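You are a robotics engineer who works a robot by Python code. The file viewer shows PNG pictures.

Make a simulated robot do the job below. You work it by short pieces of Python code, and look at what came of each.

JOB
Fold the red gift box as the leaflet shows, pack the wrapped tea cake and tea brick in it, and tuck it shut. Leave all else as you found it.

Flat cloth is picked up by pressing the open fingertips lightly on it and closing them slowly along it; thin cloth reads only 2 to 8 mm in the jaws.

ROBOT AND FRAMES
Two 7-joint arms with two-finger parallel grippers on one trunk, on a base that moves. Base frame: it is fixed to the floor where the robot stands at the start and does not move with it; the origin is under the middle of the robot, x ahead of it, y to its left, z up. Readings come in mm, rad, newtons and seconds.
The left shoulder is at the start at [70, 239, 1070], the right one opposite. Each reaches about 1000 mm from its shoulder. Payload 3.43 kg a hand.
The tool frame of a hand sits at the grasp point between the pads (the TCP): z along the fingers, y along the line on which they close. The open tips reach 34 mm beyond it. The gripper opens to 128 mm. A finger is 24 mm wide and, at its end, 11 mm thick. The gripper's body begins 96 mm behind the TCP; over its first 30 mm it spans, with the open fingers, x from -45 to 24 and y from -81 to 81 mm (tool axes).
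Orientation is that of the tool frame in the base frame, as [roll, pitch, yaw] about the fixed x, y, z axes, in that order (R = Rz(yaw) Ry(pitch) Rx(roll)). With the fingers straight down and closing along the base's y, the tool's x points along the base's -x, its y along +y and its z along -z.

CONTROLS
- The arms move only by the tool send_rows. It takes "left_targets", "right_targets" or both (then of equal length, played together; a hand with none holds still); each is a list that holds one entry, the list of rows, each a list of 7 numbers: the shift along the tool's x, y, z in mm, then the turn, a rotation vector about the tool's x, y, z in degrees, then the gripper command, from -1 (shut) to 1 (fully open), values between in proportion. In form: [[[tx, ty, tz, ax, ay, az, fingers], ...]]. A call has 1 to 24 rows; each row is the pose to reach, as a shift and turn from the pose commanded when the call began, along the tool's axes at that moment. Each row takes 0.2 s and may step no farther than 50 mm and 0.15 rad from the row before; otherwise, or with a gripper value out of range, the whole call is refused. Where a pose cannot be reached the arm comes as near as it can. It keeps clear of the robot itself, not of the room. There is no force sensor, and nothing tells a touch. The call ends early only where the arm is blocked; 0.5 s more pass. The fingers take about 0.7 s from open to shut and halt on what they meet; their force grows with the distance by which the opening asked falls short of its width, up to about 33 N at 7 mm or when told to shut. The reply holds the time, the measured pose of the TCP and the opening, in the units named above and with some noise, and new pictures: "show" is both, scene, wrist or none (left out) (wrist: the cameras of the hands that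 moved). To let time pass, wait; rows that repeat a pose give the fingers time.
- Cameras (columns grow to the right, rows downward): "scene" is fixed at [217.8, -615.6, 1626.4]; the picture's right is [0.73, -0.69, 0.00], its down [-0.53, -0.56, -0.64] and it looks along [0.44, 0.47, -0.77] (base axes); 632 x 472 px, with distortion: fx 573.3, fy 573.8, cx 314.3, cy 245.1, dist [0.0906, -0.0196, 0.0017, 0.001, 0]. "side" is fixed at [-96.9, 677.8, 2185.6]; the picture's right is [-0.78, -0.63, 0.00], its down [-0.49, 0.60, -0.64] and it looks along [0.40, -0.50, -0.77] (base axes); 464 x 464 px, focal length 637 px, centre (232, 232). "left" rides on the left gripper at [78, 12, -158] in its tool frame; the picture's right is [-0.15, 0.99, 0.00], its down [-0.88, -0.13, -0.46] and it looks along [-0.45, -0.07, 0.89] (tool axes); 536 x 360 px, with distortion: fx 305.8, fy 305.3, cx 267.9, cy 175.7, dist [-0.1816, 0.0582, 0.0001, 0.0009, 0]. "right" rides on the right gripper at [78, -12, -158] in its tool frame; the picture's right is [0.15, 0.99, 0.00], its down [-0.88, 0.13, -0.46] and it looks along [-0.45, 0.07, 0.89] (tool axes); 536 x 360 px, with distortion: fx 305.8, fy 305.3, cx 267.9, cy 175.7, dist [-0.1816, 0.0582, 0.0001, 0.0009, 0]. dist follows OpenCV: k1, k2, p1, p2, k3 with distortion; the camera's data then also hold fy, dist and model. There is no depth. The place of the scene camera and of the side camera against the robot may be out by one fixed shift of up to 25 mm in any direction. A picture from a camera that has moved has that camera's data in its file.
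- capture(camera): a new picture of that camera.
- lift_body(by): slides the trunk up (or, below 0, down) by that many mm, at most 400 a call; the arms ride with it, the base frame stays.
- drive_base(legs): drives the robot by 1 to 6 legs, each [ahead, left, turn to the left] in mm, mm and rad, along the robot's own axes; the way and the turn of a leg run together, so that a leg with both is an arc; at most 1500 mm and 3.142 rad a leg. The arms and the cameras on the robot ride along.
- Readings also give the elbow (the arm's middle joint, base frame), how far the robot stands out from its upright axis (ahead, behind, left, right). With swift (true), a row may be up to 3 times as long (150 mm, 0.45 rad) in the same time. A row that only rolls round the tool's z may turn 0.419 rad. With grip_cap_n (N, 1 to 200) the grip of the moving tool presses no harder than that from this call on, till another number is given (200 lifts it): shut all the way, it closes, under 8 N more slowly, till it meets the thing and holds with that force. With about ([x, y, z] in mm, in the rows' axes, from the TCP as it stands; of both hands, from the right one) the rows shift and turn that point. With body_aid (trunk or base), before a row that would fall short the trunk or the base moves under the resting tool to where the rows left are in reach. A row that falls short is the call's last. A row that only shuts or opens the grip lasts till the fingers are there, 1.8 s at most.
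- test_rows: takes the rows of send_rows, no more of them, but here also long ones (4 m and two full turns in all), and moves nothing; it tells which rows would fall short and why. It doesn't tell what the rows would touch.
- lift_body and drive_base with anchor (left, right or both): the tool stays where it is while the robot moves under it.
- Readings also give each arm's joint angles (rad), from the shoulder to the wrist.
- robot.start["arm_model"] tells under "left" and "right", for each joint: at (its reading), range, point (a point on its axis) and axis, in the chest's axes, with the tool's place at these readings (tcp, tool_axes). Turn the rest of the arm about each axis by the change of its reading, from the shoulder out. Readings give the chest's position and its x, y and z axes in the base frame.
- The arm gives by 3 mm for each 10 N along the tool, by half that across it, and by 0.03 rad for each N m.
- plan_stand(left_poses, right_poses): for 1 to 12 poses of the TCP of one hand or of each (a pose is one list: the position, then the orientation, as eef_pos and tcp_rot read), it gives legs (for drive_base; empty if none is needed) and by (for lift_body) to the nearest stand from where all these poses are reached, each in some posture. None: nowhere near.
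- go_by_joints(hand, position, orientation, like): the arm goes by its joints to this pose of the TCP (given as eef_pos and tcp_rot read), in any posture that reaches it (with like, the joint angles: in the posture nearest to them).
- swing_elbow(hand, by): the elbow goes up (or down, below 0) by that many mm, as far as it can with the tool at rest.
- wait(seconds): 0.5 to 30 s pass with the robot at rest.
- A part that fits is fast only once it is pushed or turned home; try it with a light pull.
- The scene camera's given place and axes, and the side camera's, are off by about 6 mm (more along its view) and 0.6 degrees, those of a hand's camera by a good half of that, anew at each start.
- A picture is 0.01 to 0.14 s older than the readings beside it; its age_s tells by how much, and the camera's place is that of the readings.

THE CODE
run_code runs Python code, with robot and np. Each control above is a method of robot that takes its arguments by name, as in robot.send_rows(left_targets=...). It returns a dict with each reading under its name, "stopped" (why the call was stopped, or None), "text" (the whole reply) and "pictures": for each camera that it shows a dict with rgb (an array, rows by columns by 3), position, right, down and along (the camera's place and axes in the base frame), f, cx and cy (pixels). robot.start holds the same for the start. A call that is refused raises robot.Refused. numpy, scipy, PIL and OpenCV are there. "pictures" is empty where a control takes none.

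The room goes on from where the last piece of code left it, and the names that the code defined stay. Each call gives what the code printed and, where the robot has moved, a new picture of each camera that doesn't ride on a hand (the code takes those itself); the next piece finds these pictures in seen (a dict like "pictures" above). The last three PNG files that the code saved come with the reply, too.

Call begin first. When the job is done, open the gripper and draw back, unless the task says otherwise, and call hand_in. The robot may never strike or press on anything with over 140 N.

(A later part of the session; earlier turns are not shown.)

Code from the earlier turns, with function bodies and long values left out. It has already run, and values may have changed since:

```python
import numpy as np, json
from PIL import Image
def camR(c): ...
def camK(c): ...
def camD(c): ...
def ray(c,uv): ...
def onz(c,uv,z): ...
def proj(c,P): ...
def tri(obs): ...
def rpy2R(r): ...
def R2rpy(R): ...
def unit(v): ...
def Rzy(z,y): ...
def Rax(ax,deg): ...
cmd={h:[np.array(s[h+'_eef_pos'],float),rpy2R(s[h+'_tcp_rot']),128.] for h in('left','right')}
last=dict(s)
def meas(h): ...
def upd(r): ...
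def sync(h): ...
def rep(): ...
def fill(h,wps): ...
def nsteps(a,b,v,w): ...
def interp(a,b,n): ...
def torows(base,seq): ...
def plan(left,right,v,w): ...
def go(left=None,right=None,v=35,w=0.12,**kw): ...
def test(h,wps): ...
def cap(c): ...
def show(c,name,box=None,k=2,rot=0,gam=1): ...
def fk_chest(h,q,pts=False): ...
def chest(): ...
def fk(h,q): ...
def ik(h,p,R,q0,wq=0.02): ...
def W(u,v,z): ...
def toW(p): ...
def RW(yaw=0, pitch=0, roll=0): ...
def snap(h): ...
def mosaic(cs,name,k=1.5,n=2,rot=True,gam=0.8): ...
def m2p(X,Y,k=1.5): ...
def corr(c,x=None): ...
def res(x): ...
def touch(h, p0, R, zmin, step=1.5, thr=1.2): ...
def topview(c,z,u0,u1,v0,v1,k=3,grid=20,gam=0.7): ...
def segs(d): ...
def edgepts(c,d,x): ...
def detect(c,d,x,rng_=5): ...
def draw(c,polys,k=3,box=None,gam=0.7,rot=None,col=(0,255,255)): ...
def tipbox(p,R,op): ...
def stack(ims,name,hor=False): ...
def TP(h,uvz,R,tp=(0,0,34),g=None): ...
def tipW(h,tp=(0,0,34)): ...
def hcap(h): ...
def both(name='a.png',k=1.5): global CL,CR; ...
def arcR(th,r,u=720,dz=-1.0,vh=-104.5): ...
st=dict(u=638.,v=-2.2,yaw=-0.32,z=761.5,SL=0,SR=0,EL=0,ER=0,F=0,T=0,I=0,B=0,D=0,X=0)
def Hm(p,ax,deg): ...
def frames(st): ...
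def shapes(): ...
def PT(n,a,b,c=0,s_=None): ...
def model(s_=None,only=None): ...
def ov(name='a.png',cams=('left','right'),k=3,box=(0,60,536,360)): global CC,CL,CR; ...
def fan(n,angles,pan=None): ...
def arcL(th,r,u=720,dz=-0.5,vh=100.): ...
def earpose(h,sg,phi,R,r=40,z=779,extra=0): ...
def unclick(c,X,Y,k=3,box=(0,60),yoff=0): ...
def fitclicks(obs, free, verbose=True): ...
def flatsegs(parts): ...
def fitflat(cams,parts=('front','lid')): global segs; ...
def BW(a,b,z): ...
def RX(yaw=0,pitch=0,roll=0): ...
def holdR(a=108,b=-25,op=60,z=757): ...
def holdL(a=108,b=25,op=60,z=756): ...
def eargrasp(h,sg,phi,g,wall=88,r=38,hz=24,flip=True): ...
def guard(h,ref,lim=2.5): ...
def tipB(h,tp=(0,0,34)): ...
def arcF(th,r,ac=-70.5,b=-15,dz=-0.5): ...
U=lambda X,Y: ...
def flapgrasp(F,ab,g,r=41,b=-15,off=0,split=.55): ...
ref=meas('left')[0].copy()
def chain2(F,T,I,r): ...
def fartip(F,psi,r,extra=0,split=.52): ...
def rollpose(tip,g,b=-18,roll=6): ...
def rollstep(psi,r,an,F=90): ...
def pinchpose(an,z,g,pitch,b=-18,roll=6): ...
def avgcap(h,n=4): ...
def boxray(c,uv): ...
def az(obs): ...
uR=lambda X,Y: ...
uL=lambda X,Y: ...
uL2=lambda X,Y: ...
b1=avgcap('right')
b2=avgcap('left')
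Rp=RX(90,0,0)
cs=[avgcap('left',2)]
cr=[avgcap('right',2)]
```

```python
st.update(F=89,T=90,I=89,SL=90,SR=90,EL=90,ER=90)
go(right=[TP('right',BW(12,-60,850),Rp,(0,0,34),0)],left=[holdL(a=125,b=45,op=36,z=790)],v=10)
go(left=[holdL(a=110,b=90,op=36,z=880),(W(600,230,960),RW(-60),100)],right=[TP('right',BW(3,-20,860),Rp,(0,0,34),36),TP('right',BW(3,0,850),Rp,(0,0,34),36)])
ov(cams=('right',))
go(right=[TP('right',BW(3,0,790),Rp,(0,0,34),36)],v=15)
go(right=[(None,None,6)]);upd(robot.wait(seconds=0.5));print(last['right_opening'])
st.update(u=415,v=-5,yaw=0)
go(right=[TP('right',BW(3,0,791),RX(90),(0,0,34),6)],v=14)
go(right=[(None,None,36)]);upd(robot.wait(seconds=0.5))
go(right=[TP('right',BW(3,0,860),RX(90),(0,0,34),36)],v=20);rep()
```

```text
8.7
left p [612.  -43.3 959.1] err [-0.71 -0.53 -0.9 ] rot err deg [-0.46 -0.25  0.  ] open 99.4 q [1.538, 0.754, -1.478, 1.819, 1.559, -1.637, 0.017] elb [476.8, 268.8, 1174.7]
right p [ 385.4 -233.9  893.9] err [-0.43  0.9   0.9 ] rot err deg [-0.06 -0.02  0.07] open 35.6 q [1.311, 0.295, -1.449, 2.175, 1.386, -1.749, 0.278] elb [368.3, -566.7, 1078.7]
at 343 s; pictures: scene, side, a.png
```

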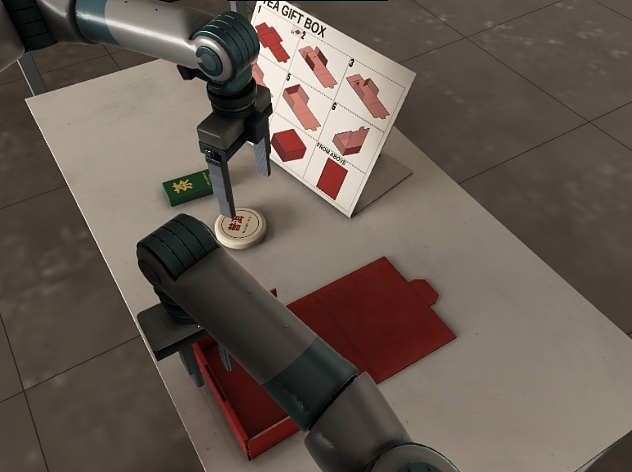

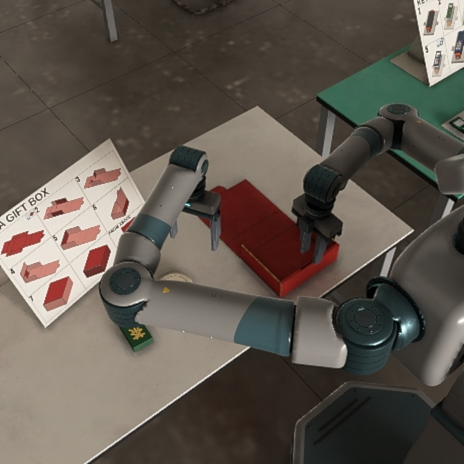

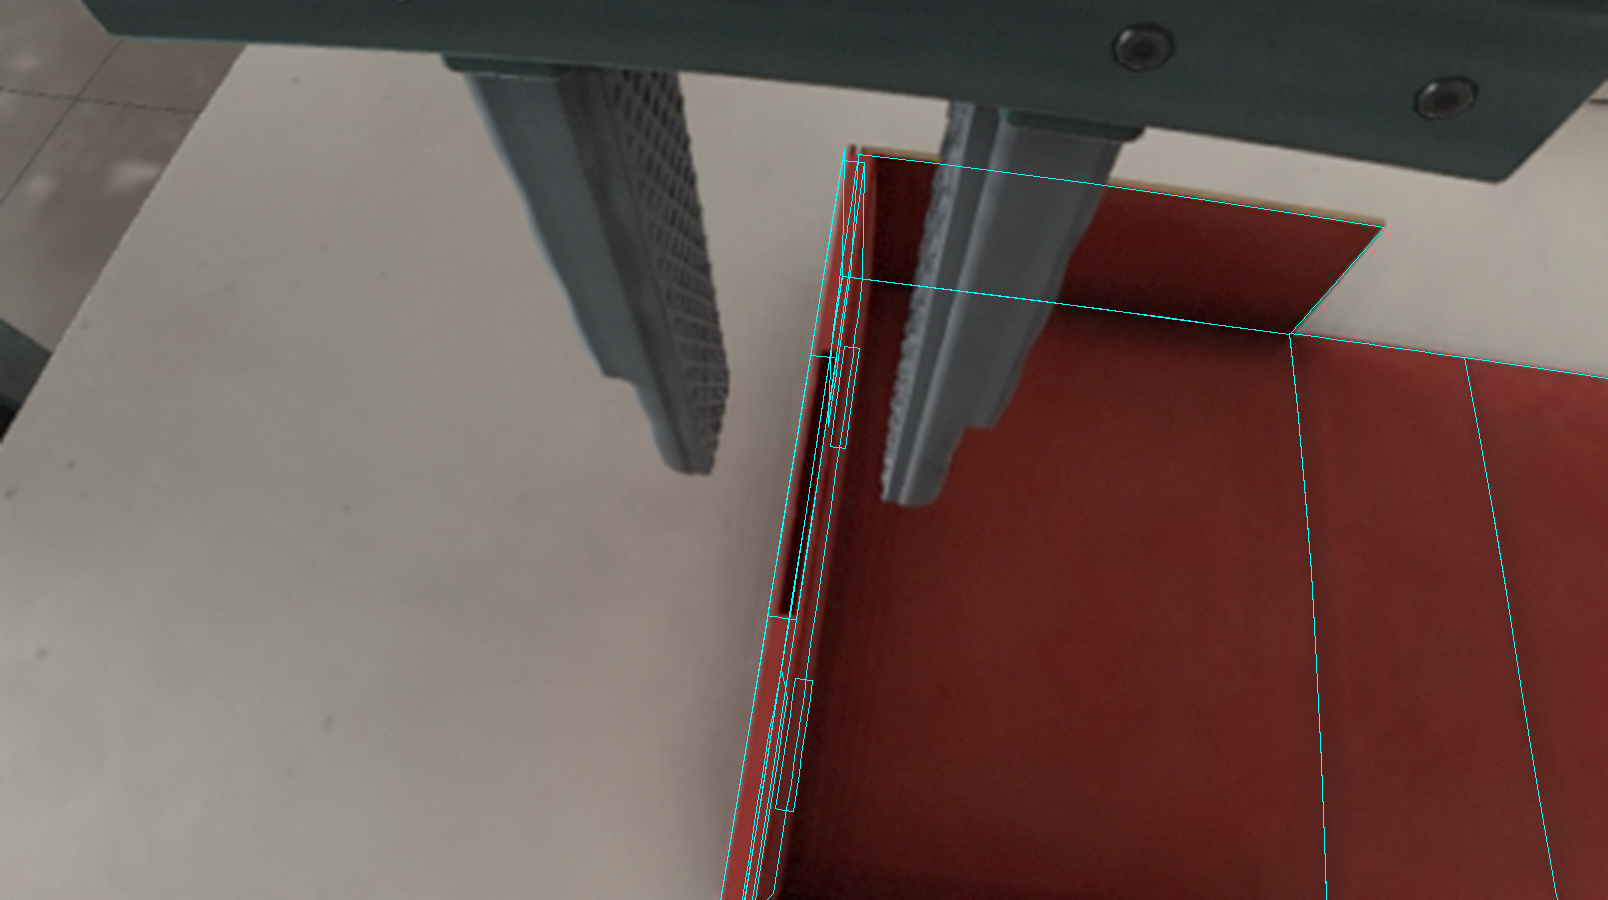

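```python
go(right=[TP('right',BW(80,-10,880),RX(140),(0,0,34),0),TP('right',BW(70,0,860),RX(180,-25),(0,0,34),0)])
go(right=[TP('right',BW(55,0,800),RX(180,-42),(0,0,34),0)],v=20)
upd(robot.wait(seconds=0.5));a1=avgcap('right',6)
stack([draw(a1,[],k=5,box=(100,90,440,230),gam=.45),draw(a1,model(),k=5,box=(100,90,440,230),gam=.45)],'a.png');rep()
```

```text
left p [612.1 -43.3 959.1] err [-0.61 -0.53 -0.9 ] rot err deg [-0.46 -0.25  0.  ] open 99.4 q [1.538, 0.754, -1.478, 1.82, 1.559, -1.637, 0.019] elb [476.8, 268.8, 1174.7]
right p [ 460.1 -249.9  824.3] err [1.16 0.44 0.03] rot err deg [-0.03  0.18 -0.14] open 0.2 q [1.232, 0.192, -1.508, 1.297, 1.913, -1.803, -1.984] elb [374.5, -522.0, 1044.2]
at 348 s; pictures: scene, side, a.png
```

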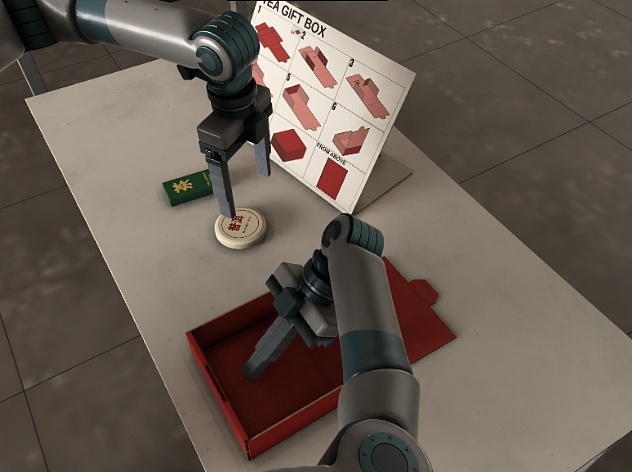

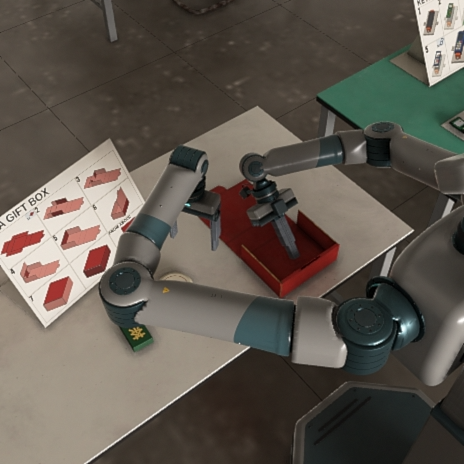

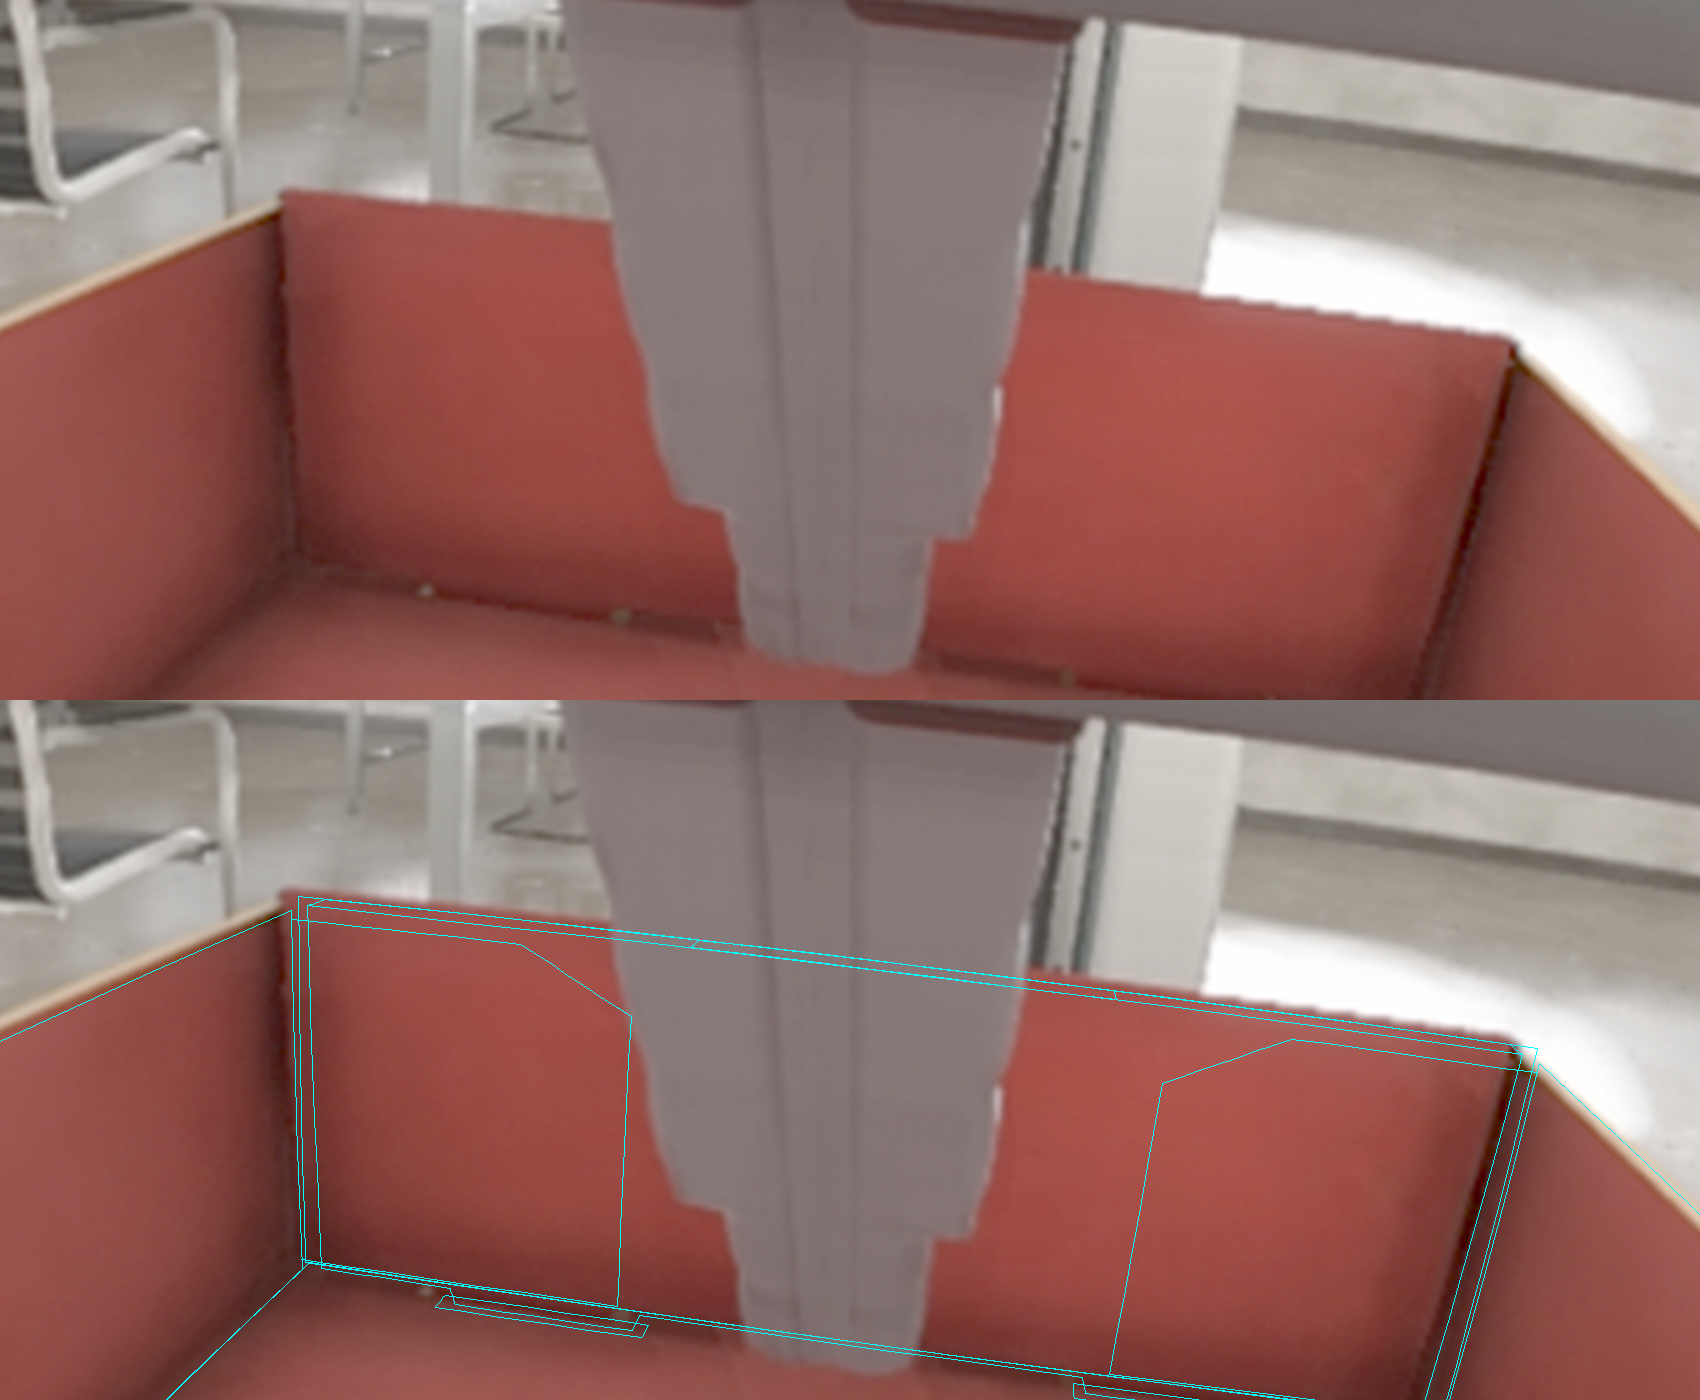

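```python
go(right=[TP('right',BW(24,0,782),RX(180,-48),(0,0,34),0)],v=10)
upd(robot.wait(seconds=0.5));a1=avgcap('right',8)
stack([draw(a1,[],k=12,box=(130,175,270,235),gam=.45),draw(a1,[],k=12,box=(270,190,410,250),gam=.45)],'a.png');rep()
```

```text
left p [612.  -43.3 959. ] err [-0.71 -0.53 -1.  ] rot err deg [-0.46 -0.25  0.  ] open 99.4 q [1.536, 0.754, -1.478, 1.82, 1.557, -1.635, 0.019] elb [476.5, 271.8, 1172.7]
right p [ 432.1 -244.3  804.5] err [1.02 0.12 0.75] rot err deg [-0.02 -0.22 -0.  ] open 0.2 q [1.182, 0.194, -1.531, 1.295, 1.96, -1.801, -1.988] elb [371.1, -523.8, 1024.0]
at 350 s; pictures: scene, side, a.png
```

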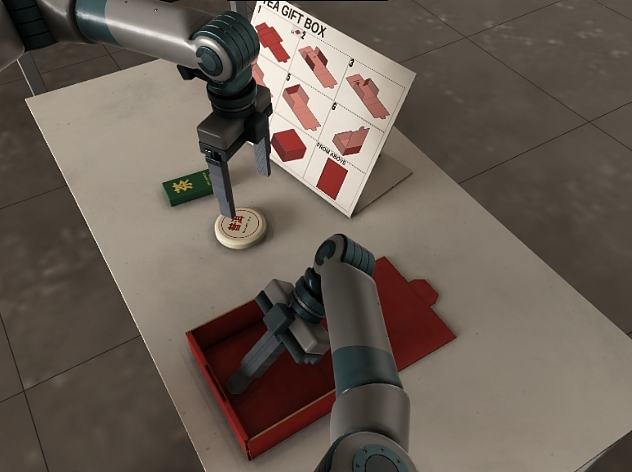

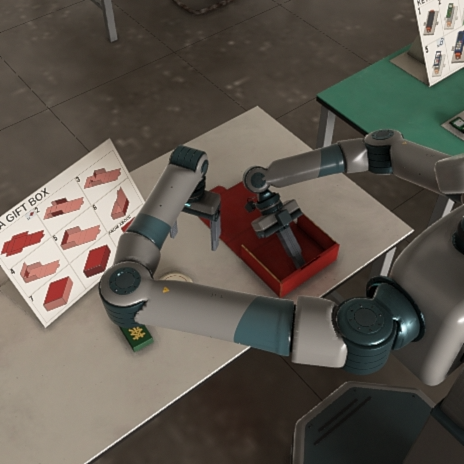

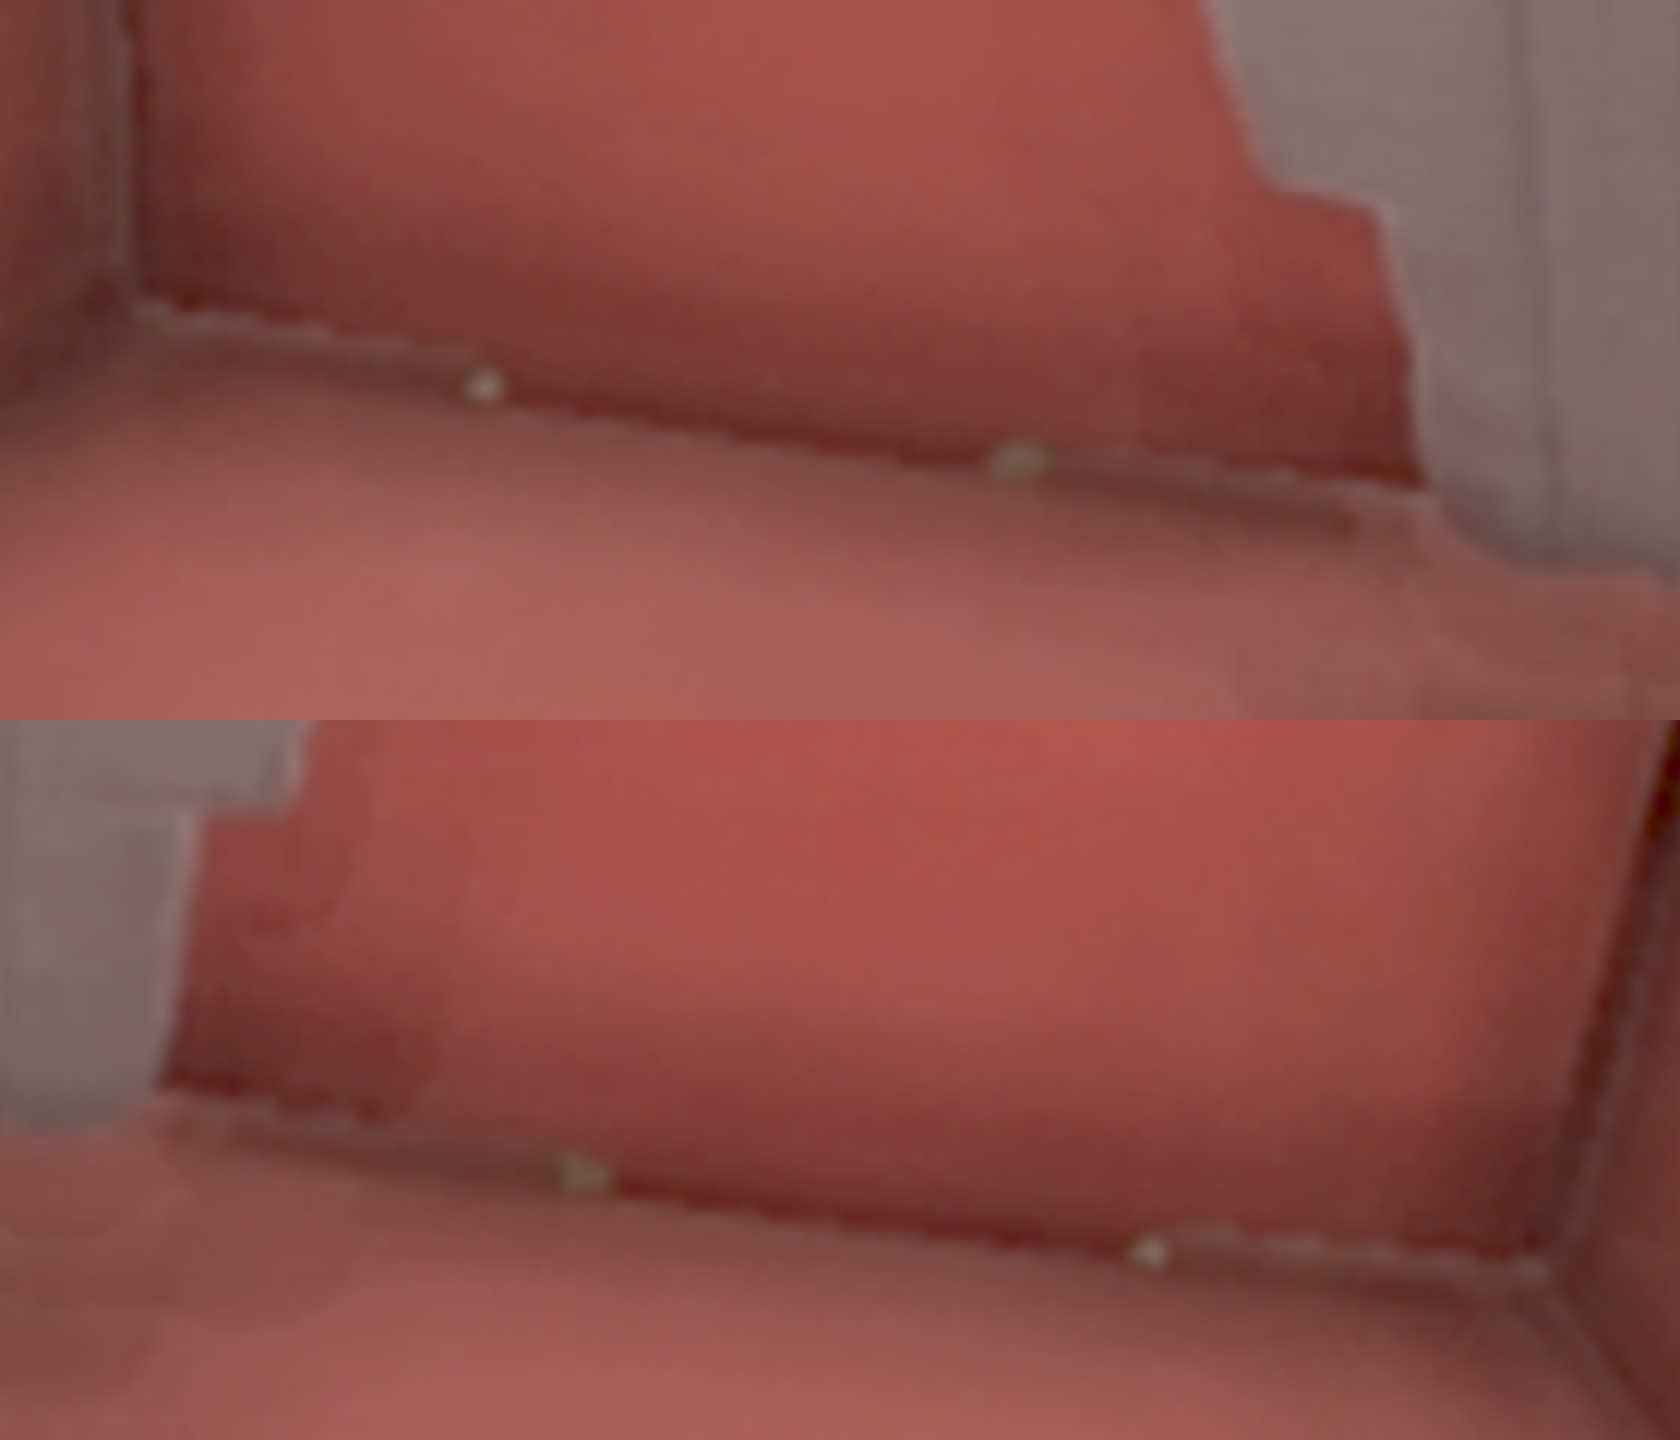

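```python
go(right=[TP('right',BW(70,0,860),RX(180,-25),(0,0,34),0),TP('right',BW(60,-60,900),RX(130),(0,0,34),0),TP('right',BW(20,-70,880),RX(90,0,10),(0,0,34),0)])
c=hcap('right');fitflat([hcap('scene'),hcap('side'),hcap('left')],('lid',))
def campose(h,abz,R,g=None):
    off=np.array([78,12 if h=='left' else -12,-158.]);return (W(*BW(*abz))-R@off,R,g)
Rv=RX(-90,0,-60)
test('left',[campose('left',(-20,215,852),Rv,0)])
go(left=[(W(450,230,960),RW(-90,0,-20),0),campose('left',(-20,260,900),Rv,0)])
go(left=[campose('left',(-20,215,852),Rv,0)],v=15);upd(robot.wait(seconds=0.5))
a2=avgcap('left',4);draw(a2,model(),box=(0,60,536,360)).save('a.png');rep()
```

```text
pose [414.14  -6.52   0.06] [37, 26, 9] 0.17
every row is in reach
left p [ 357.2 -192.7  842. ] err [-1.34 -2.16  1.45] rot err deg [-0.08 -0.15  0.2 ] open 0.2 q [0.833, 0.916, -1.431, 2.299, 1.295, -0.513, -0.419] elb [371.7, 344.2, 996.6]
right p [ 387.5 -313.6  912.2] err [ 0.83 -1.02 -0.28] rot err deg [0.03 0.03 0.13] open 0.2 q [1.393, 0.611, -1.48, 2.288, 1.435, -1.487, 0.094] elb [304.7, -681.8, 1122.4]
at 359 s; pictures: scene, side, a.png
```

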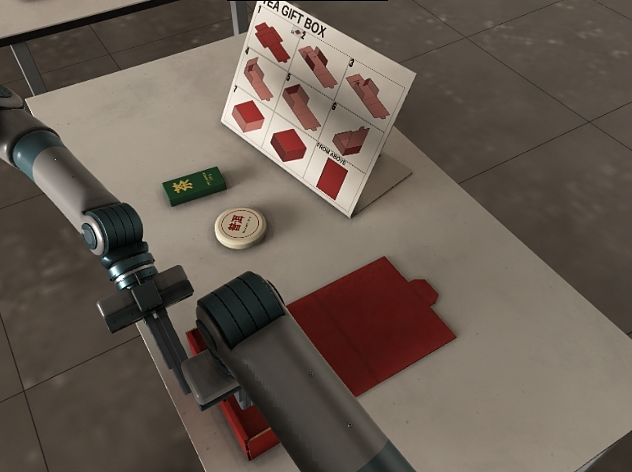

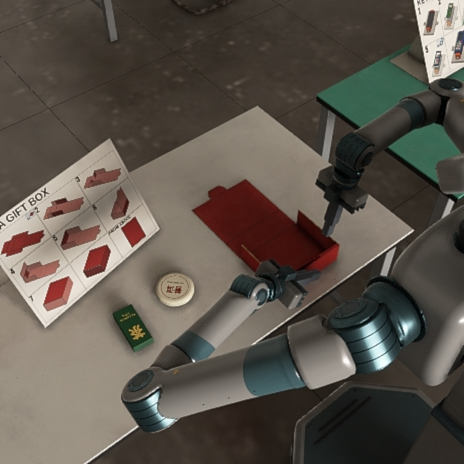

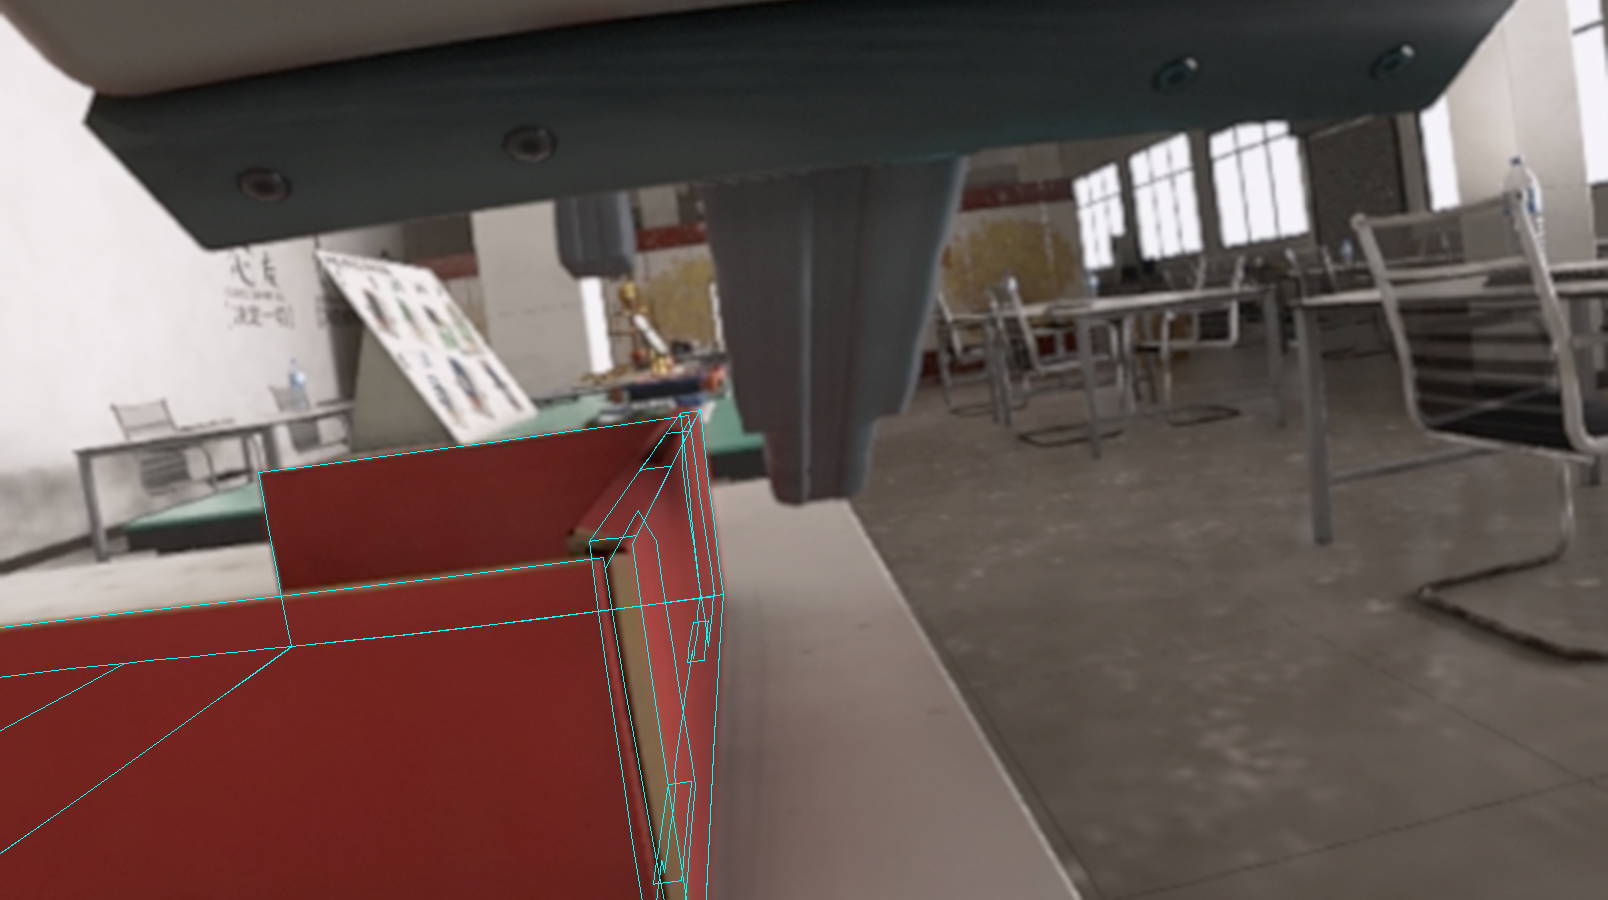

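```python
def prof(c,box=(165,190,245,270),k=12): return draw(c,[],k=k,box=box,gam=.4).rotate(-8.3,Image.BICUBIC)
prof(a2).save('a.png')
```

```text
at 359 s; pictures: a.png
```

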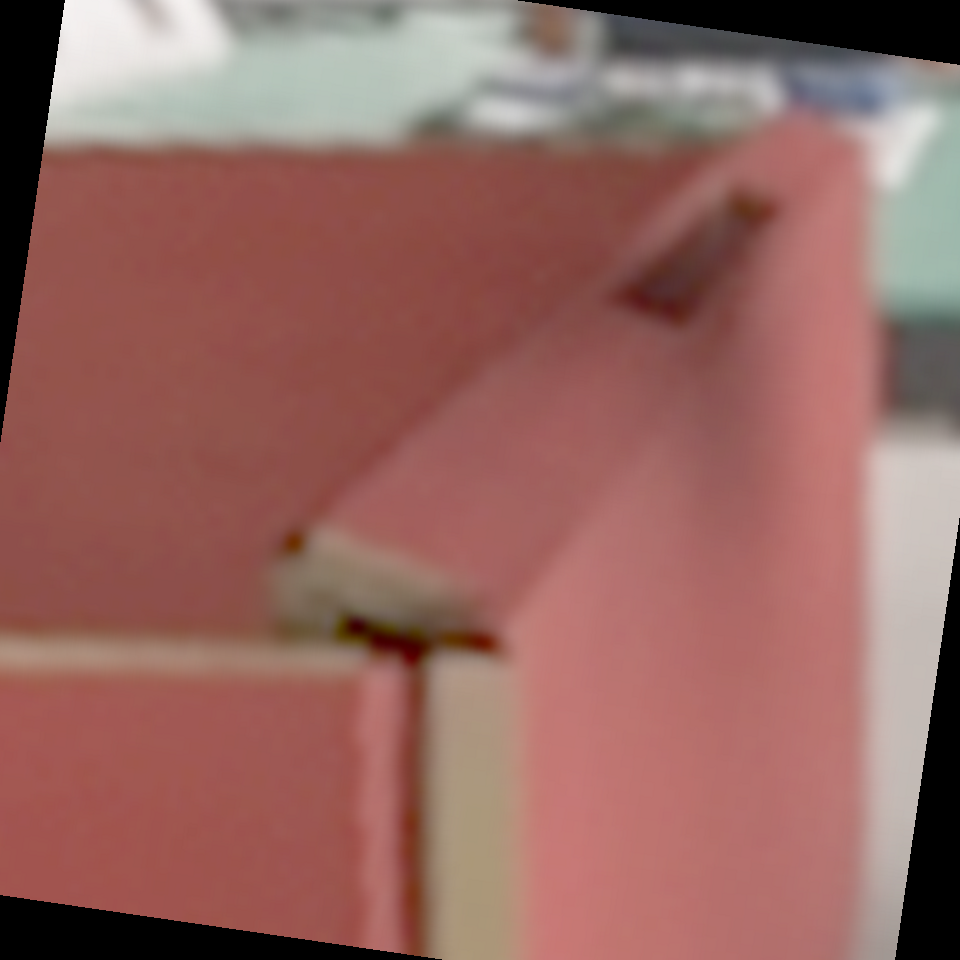

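```python
st['u']=416.0
RLp=RX(-90,0,-14)
go(left=[campose('left',(-20,260,900),Rv,0),TP('left',BW(5,90,880),RLp,(0,0,34),0)],v=25)
def pinchc(ac,z,g,b=-30,roll=12): return TP('right',BW(ac,b,z),RX(90,0,roll),(0,0,34),g)
go(right=[pinchc(3.5,860,30)],left=[TP('left',BW(5,66,845),RLp,(12,0,34),0)],v=20)
go(right=[pinchc(3.5,772,30)],v=15)
for z_ in(836,833,831,829,827):
    go(left=[TP('left',BW(5,66,z_),RLp,(12,0,34),0)],v=5);print(z_,tipB('left',(12,0,34)))
ov()
```

```text
836 [  5.73  66.67 836.8 ]
833 [  4.54  66.01 834.5 ]
831 [  5.57  66.44 831.6 ]
829 [  5.5   66.32 831.1 ]
827 [  5.88  66.54 829.8 ]
at 368 s; pictures: scene, side, a.png
```

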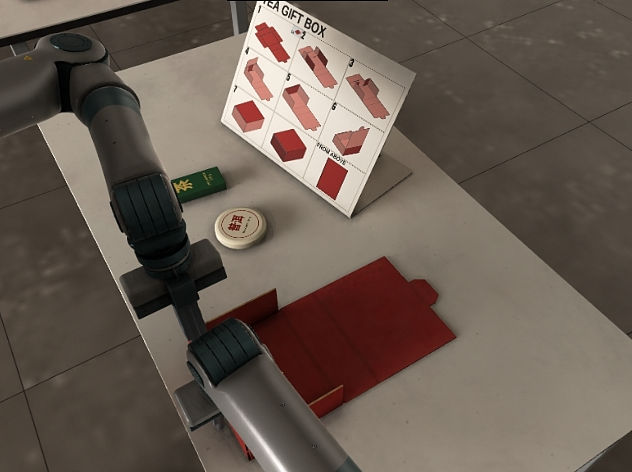

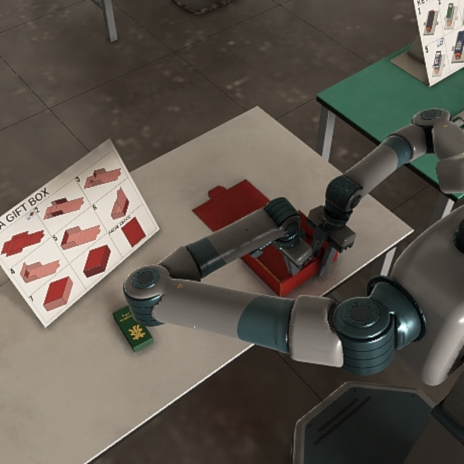

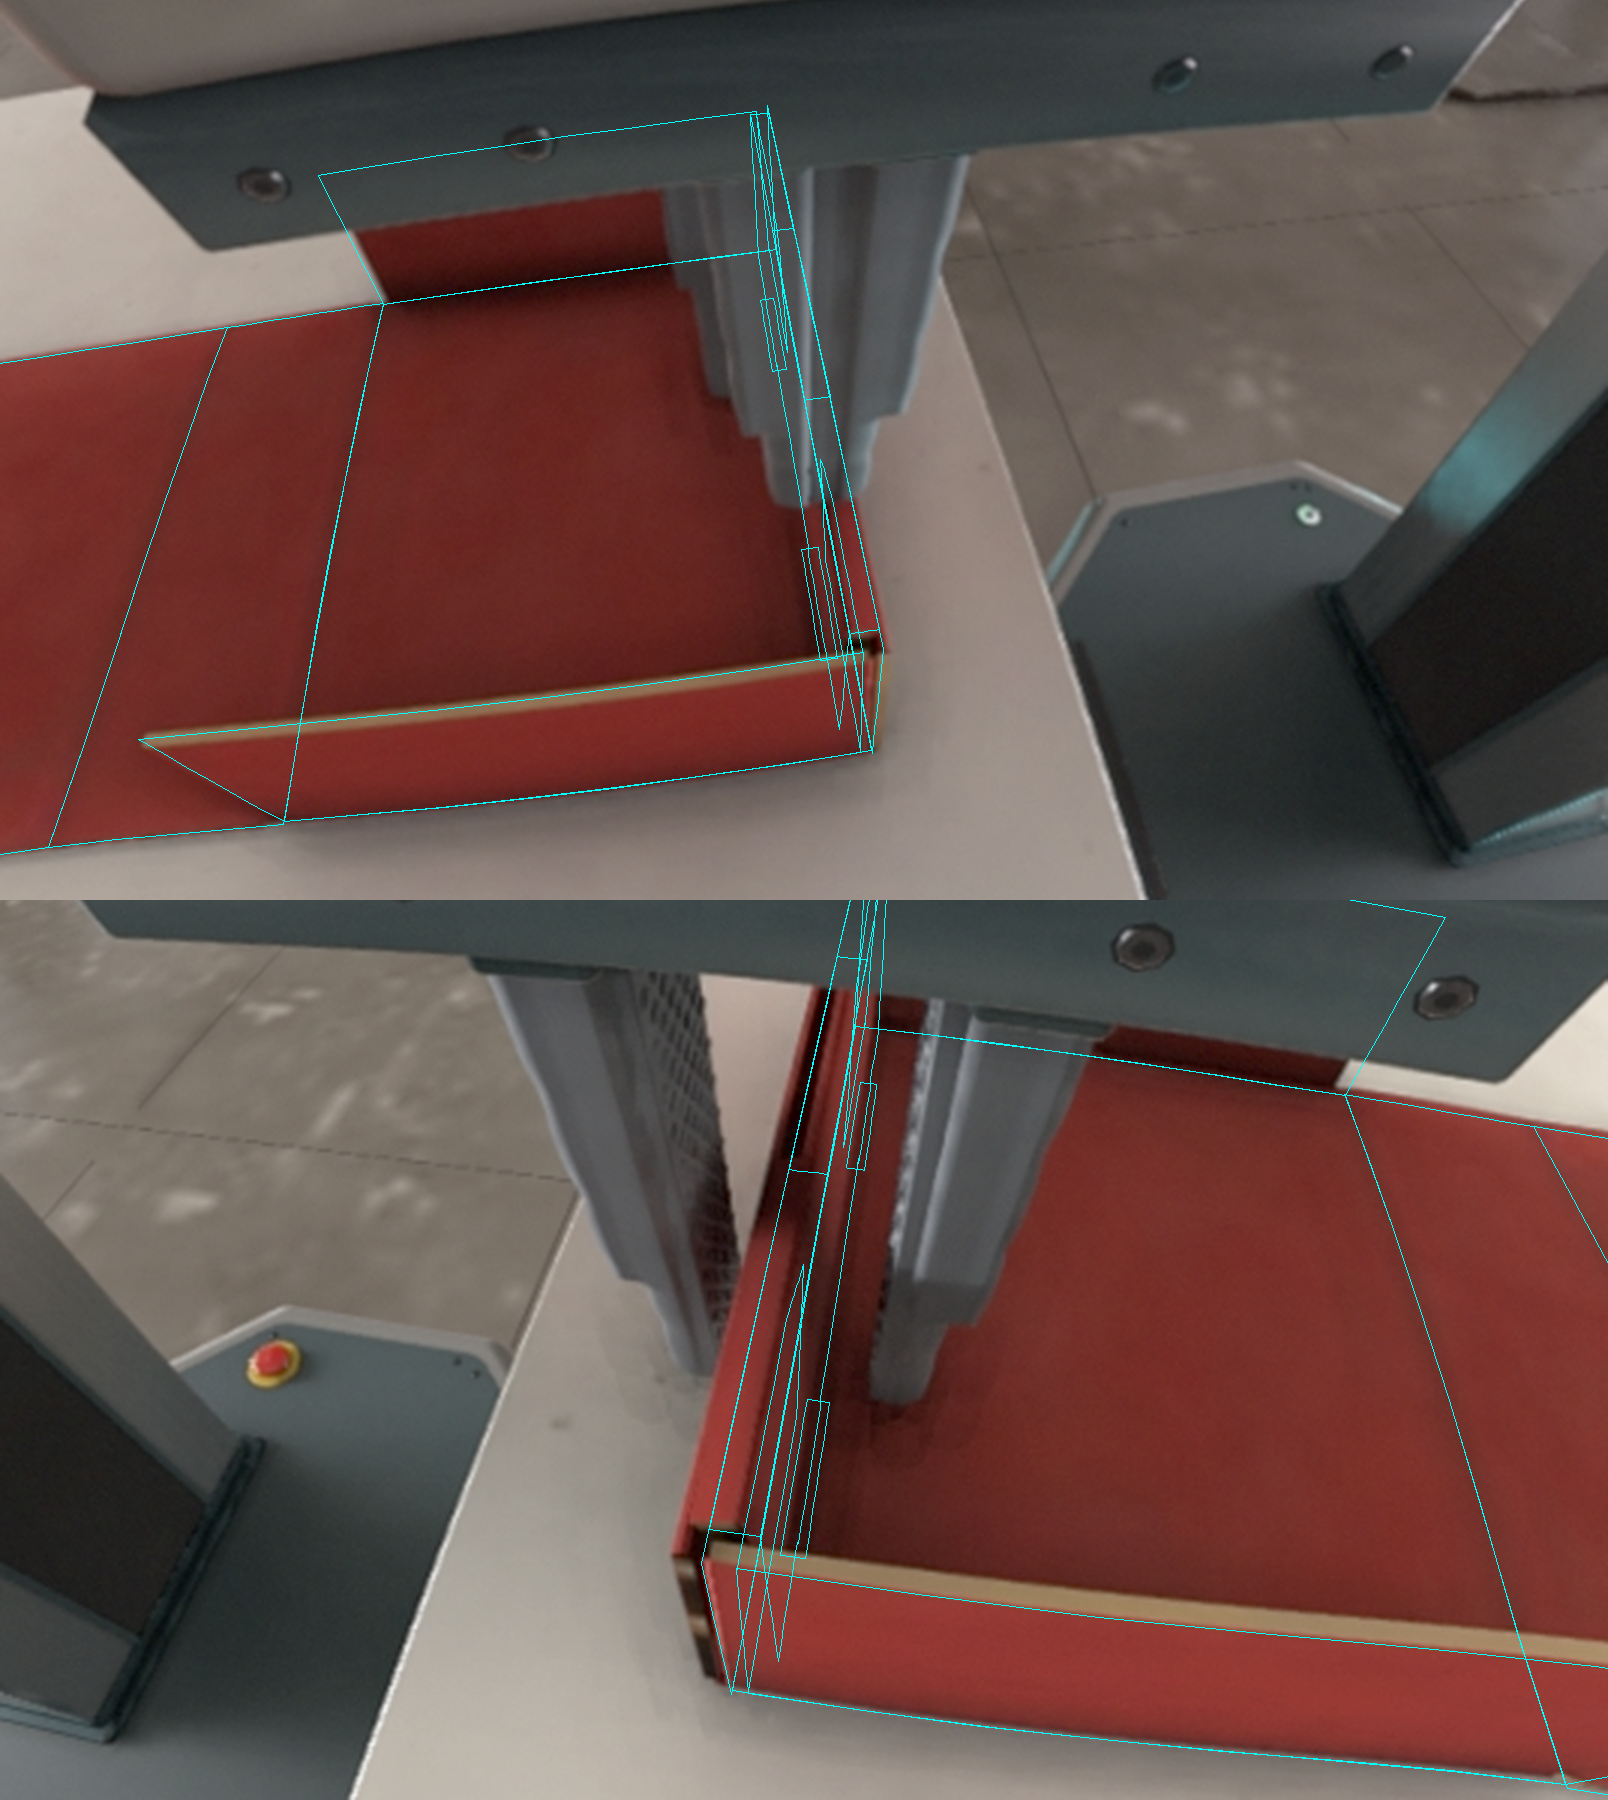

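```python
cs=[avgcap('right',2)]
for z_ in(825.5,824):
    go(left=[TP('left',BW(5,66,z_),RLp,(12,0,34),0)],v=5);print(z_,tipB('left',(12,0,34)));cs.append(avgcap('right',2))
stack([draw(c,[],k=10,box=(215,245,275,325),gam=.45) for c in cs],'a.png',hor=True)
```

```text
825.5 [  5.98  66.49 829.69]
824 [  5.98  66.49 829.69]
at 369 s; pictures: scene, side, a.png
```

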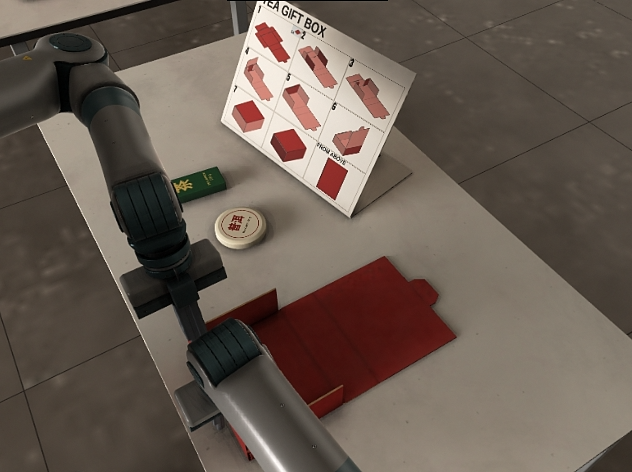

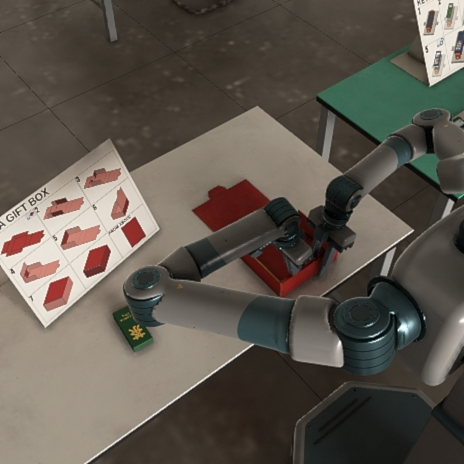

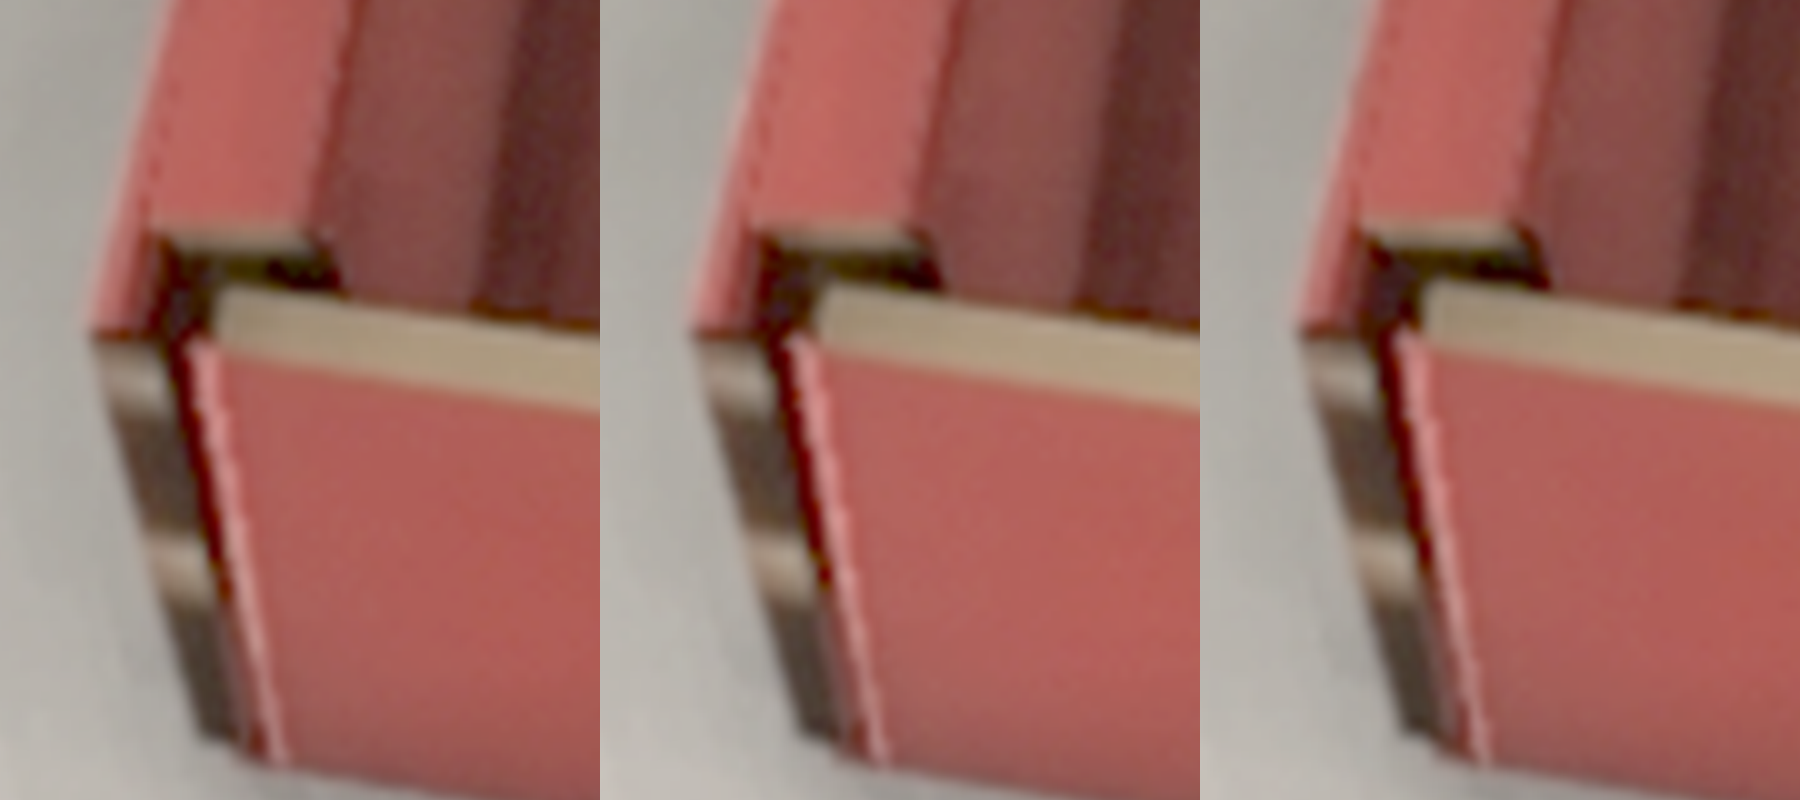

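```python
go(left=[TP('left',BW(5,66,825),RLp,(12,0,34),0)],right=[pinchc(0.3,771,16)],v=3)
cs=[avgcap('right',2)]
for g in(12,8.5,5):
    go(right=[pinchc(0.3,771,g)]);upd(robot.wait(seconds=0.7));print(g,last['right_opening'],tipB('left',(12,0,34)),tipB('right'));cs.append(avgcap('right',2))
stack([draw(c,[],k=8,box=(220,245,280,325),gam=.45) for c in cs],'a.png',hor=True)
```

```text
12 12.2 [  6.04  66.53 829.71] [ -0.08 -29.28 770.33]
8.5 10.3 [  5.92  66.54 829.7 ] [ -0.24 -29.46 770.41]
5 9.0 [  6.17  66.52 829.6 ] [ -0.28 -29.38 770.33]
at 374 s; pictures: scene, side, a.png
```

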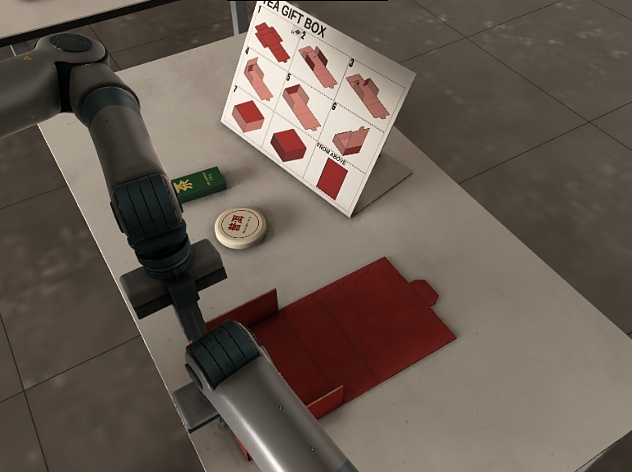

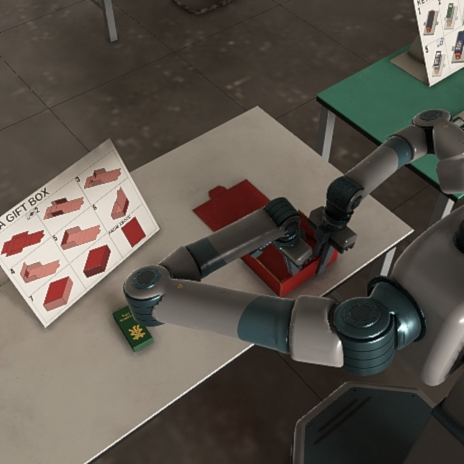

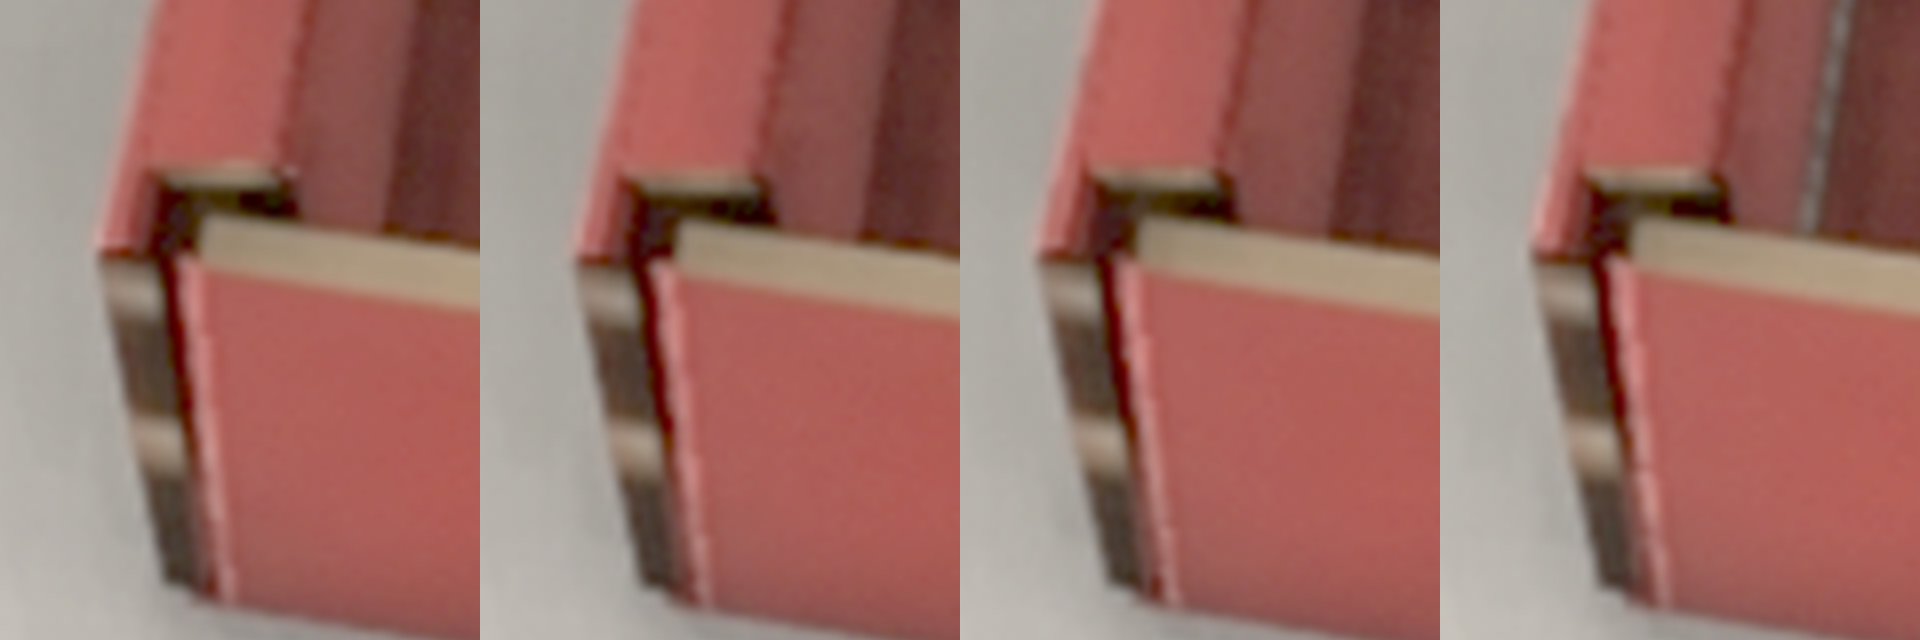

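```python
cs=[]
for f in(12,8,5,3):
    go(right=[pinchc(0.3,771,5)],grip_cap_n=f);upd(robot.wait(seconds=0.7));print(f,last['right_opening'],tipB('left',(12,0,34)),tipB('right'));cs.append(avgcap('right',2))
stack([draw(c,[],k=8,box=(220,225,280,325),gam=.45) for c in cs],'a.png',hor=True)
```

```text
12 9.1 [  6.13  66.42 829.6 ] [ -0.28 -29.38 770.33]
8 9.2 [  6.23  66.44 829.4 ] [ -0.28 -29.38 770.33]
5 9.2 [  6.29  66.44 829.3 ] [ -0.28 -29.38 770.33]
3 9.6 [  6.35  67.58 829.6 ] [ -0.39 -29.25 770.33]
at 379 s; pictures: scene, side, a.png
```

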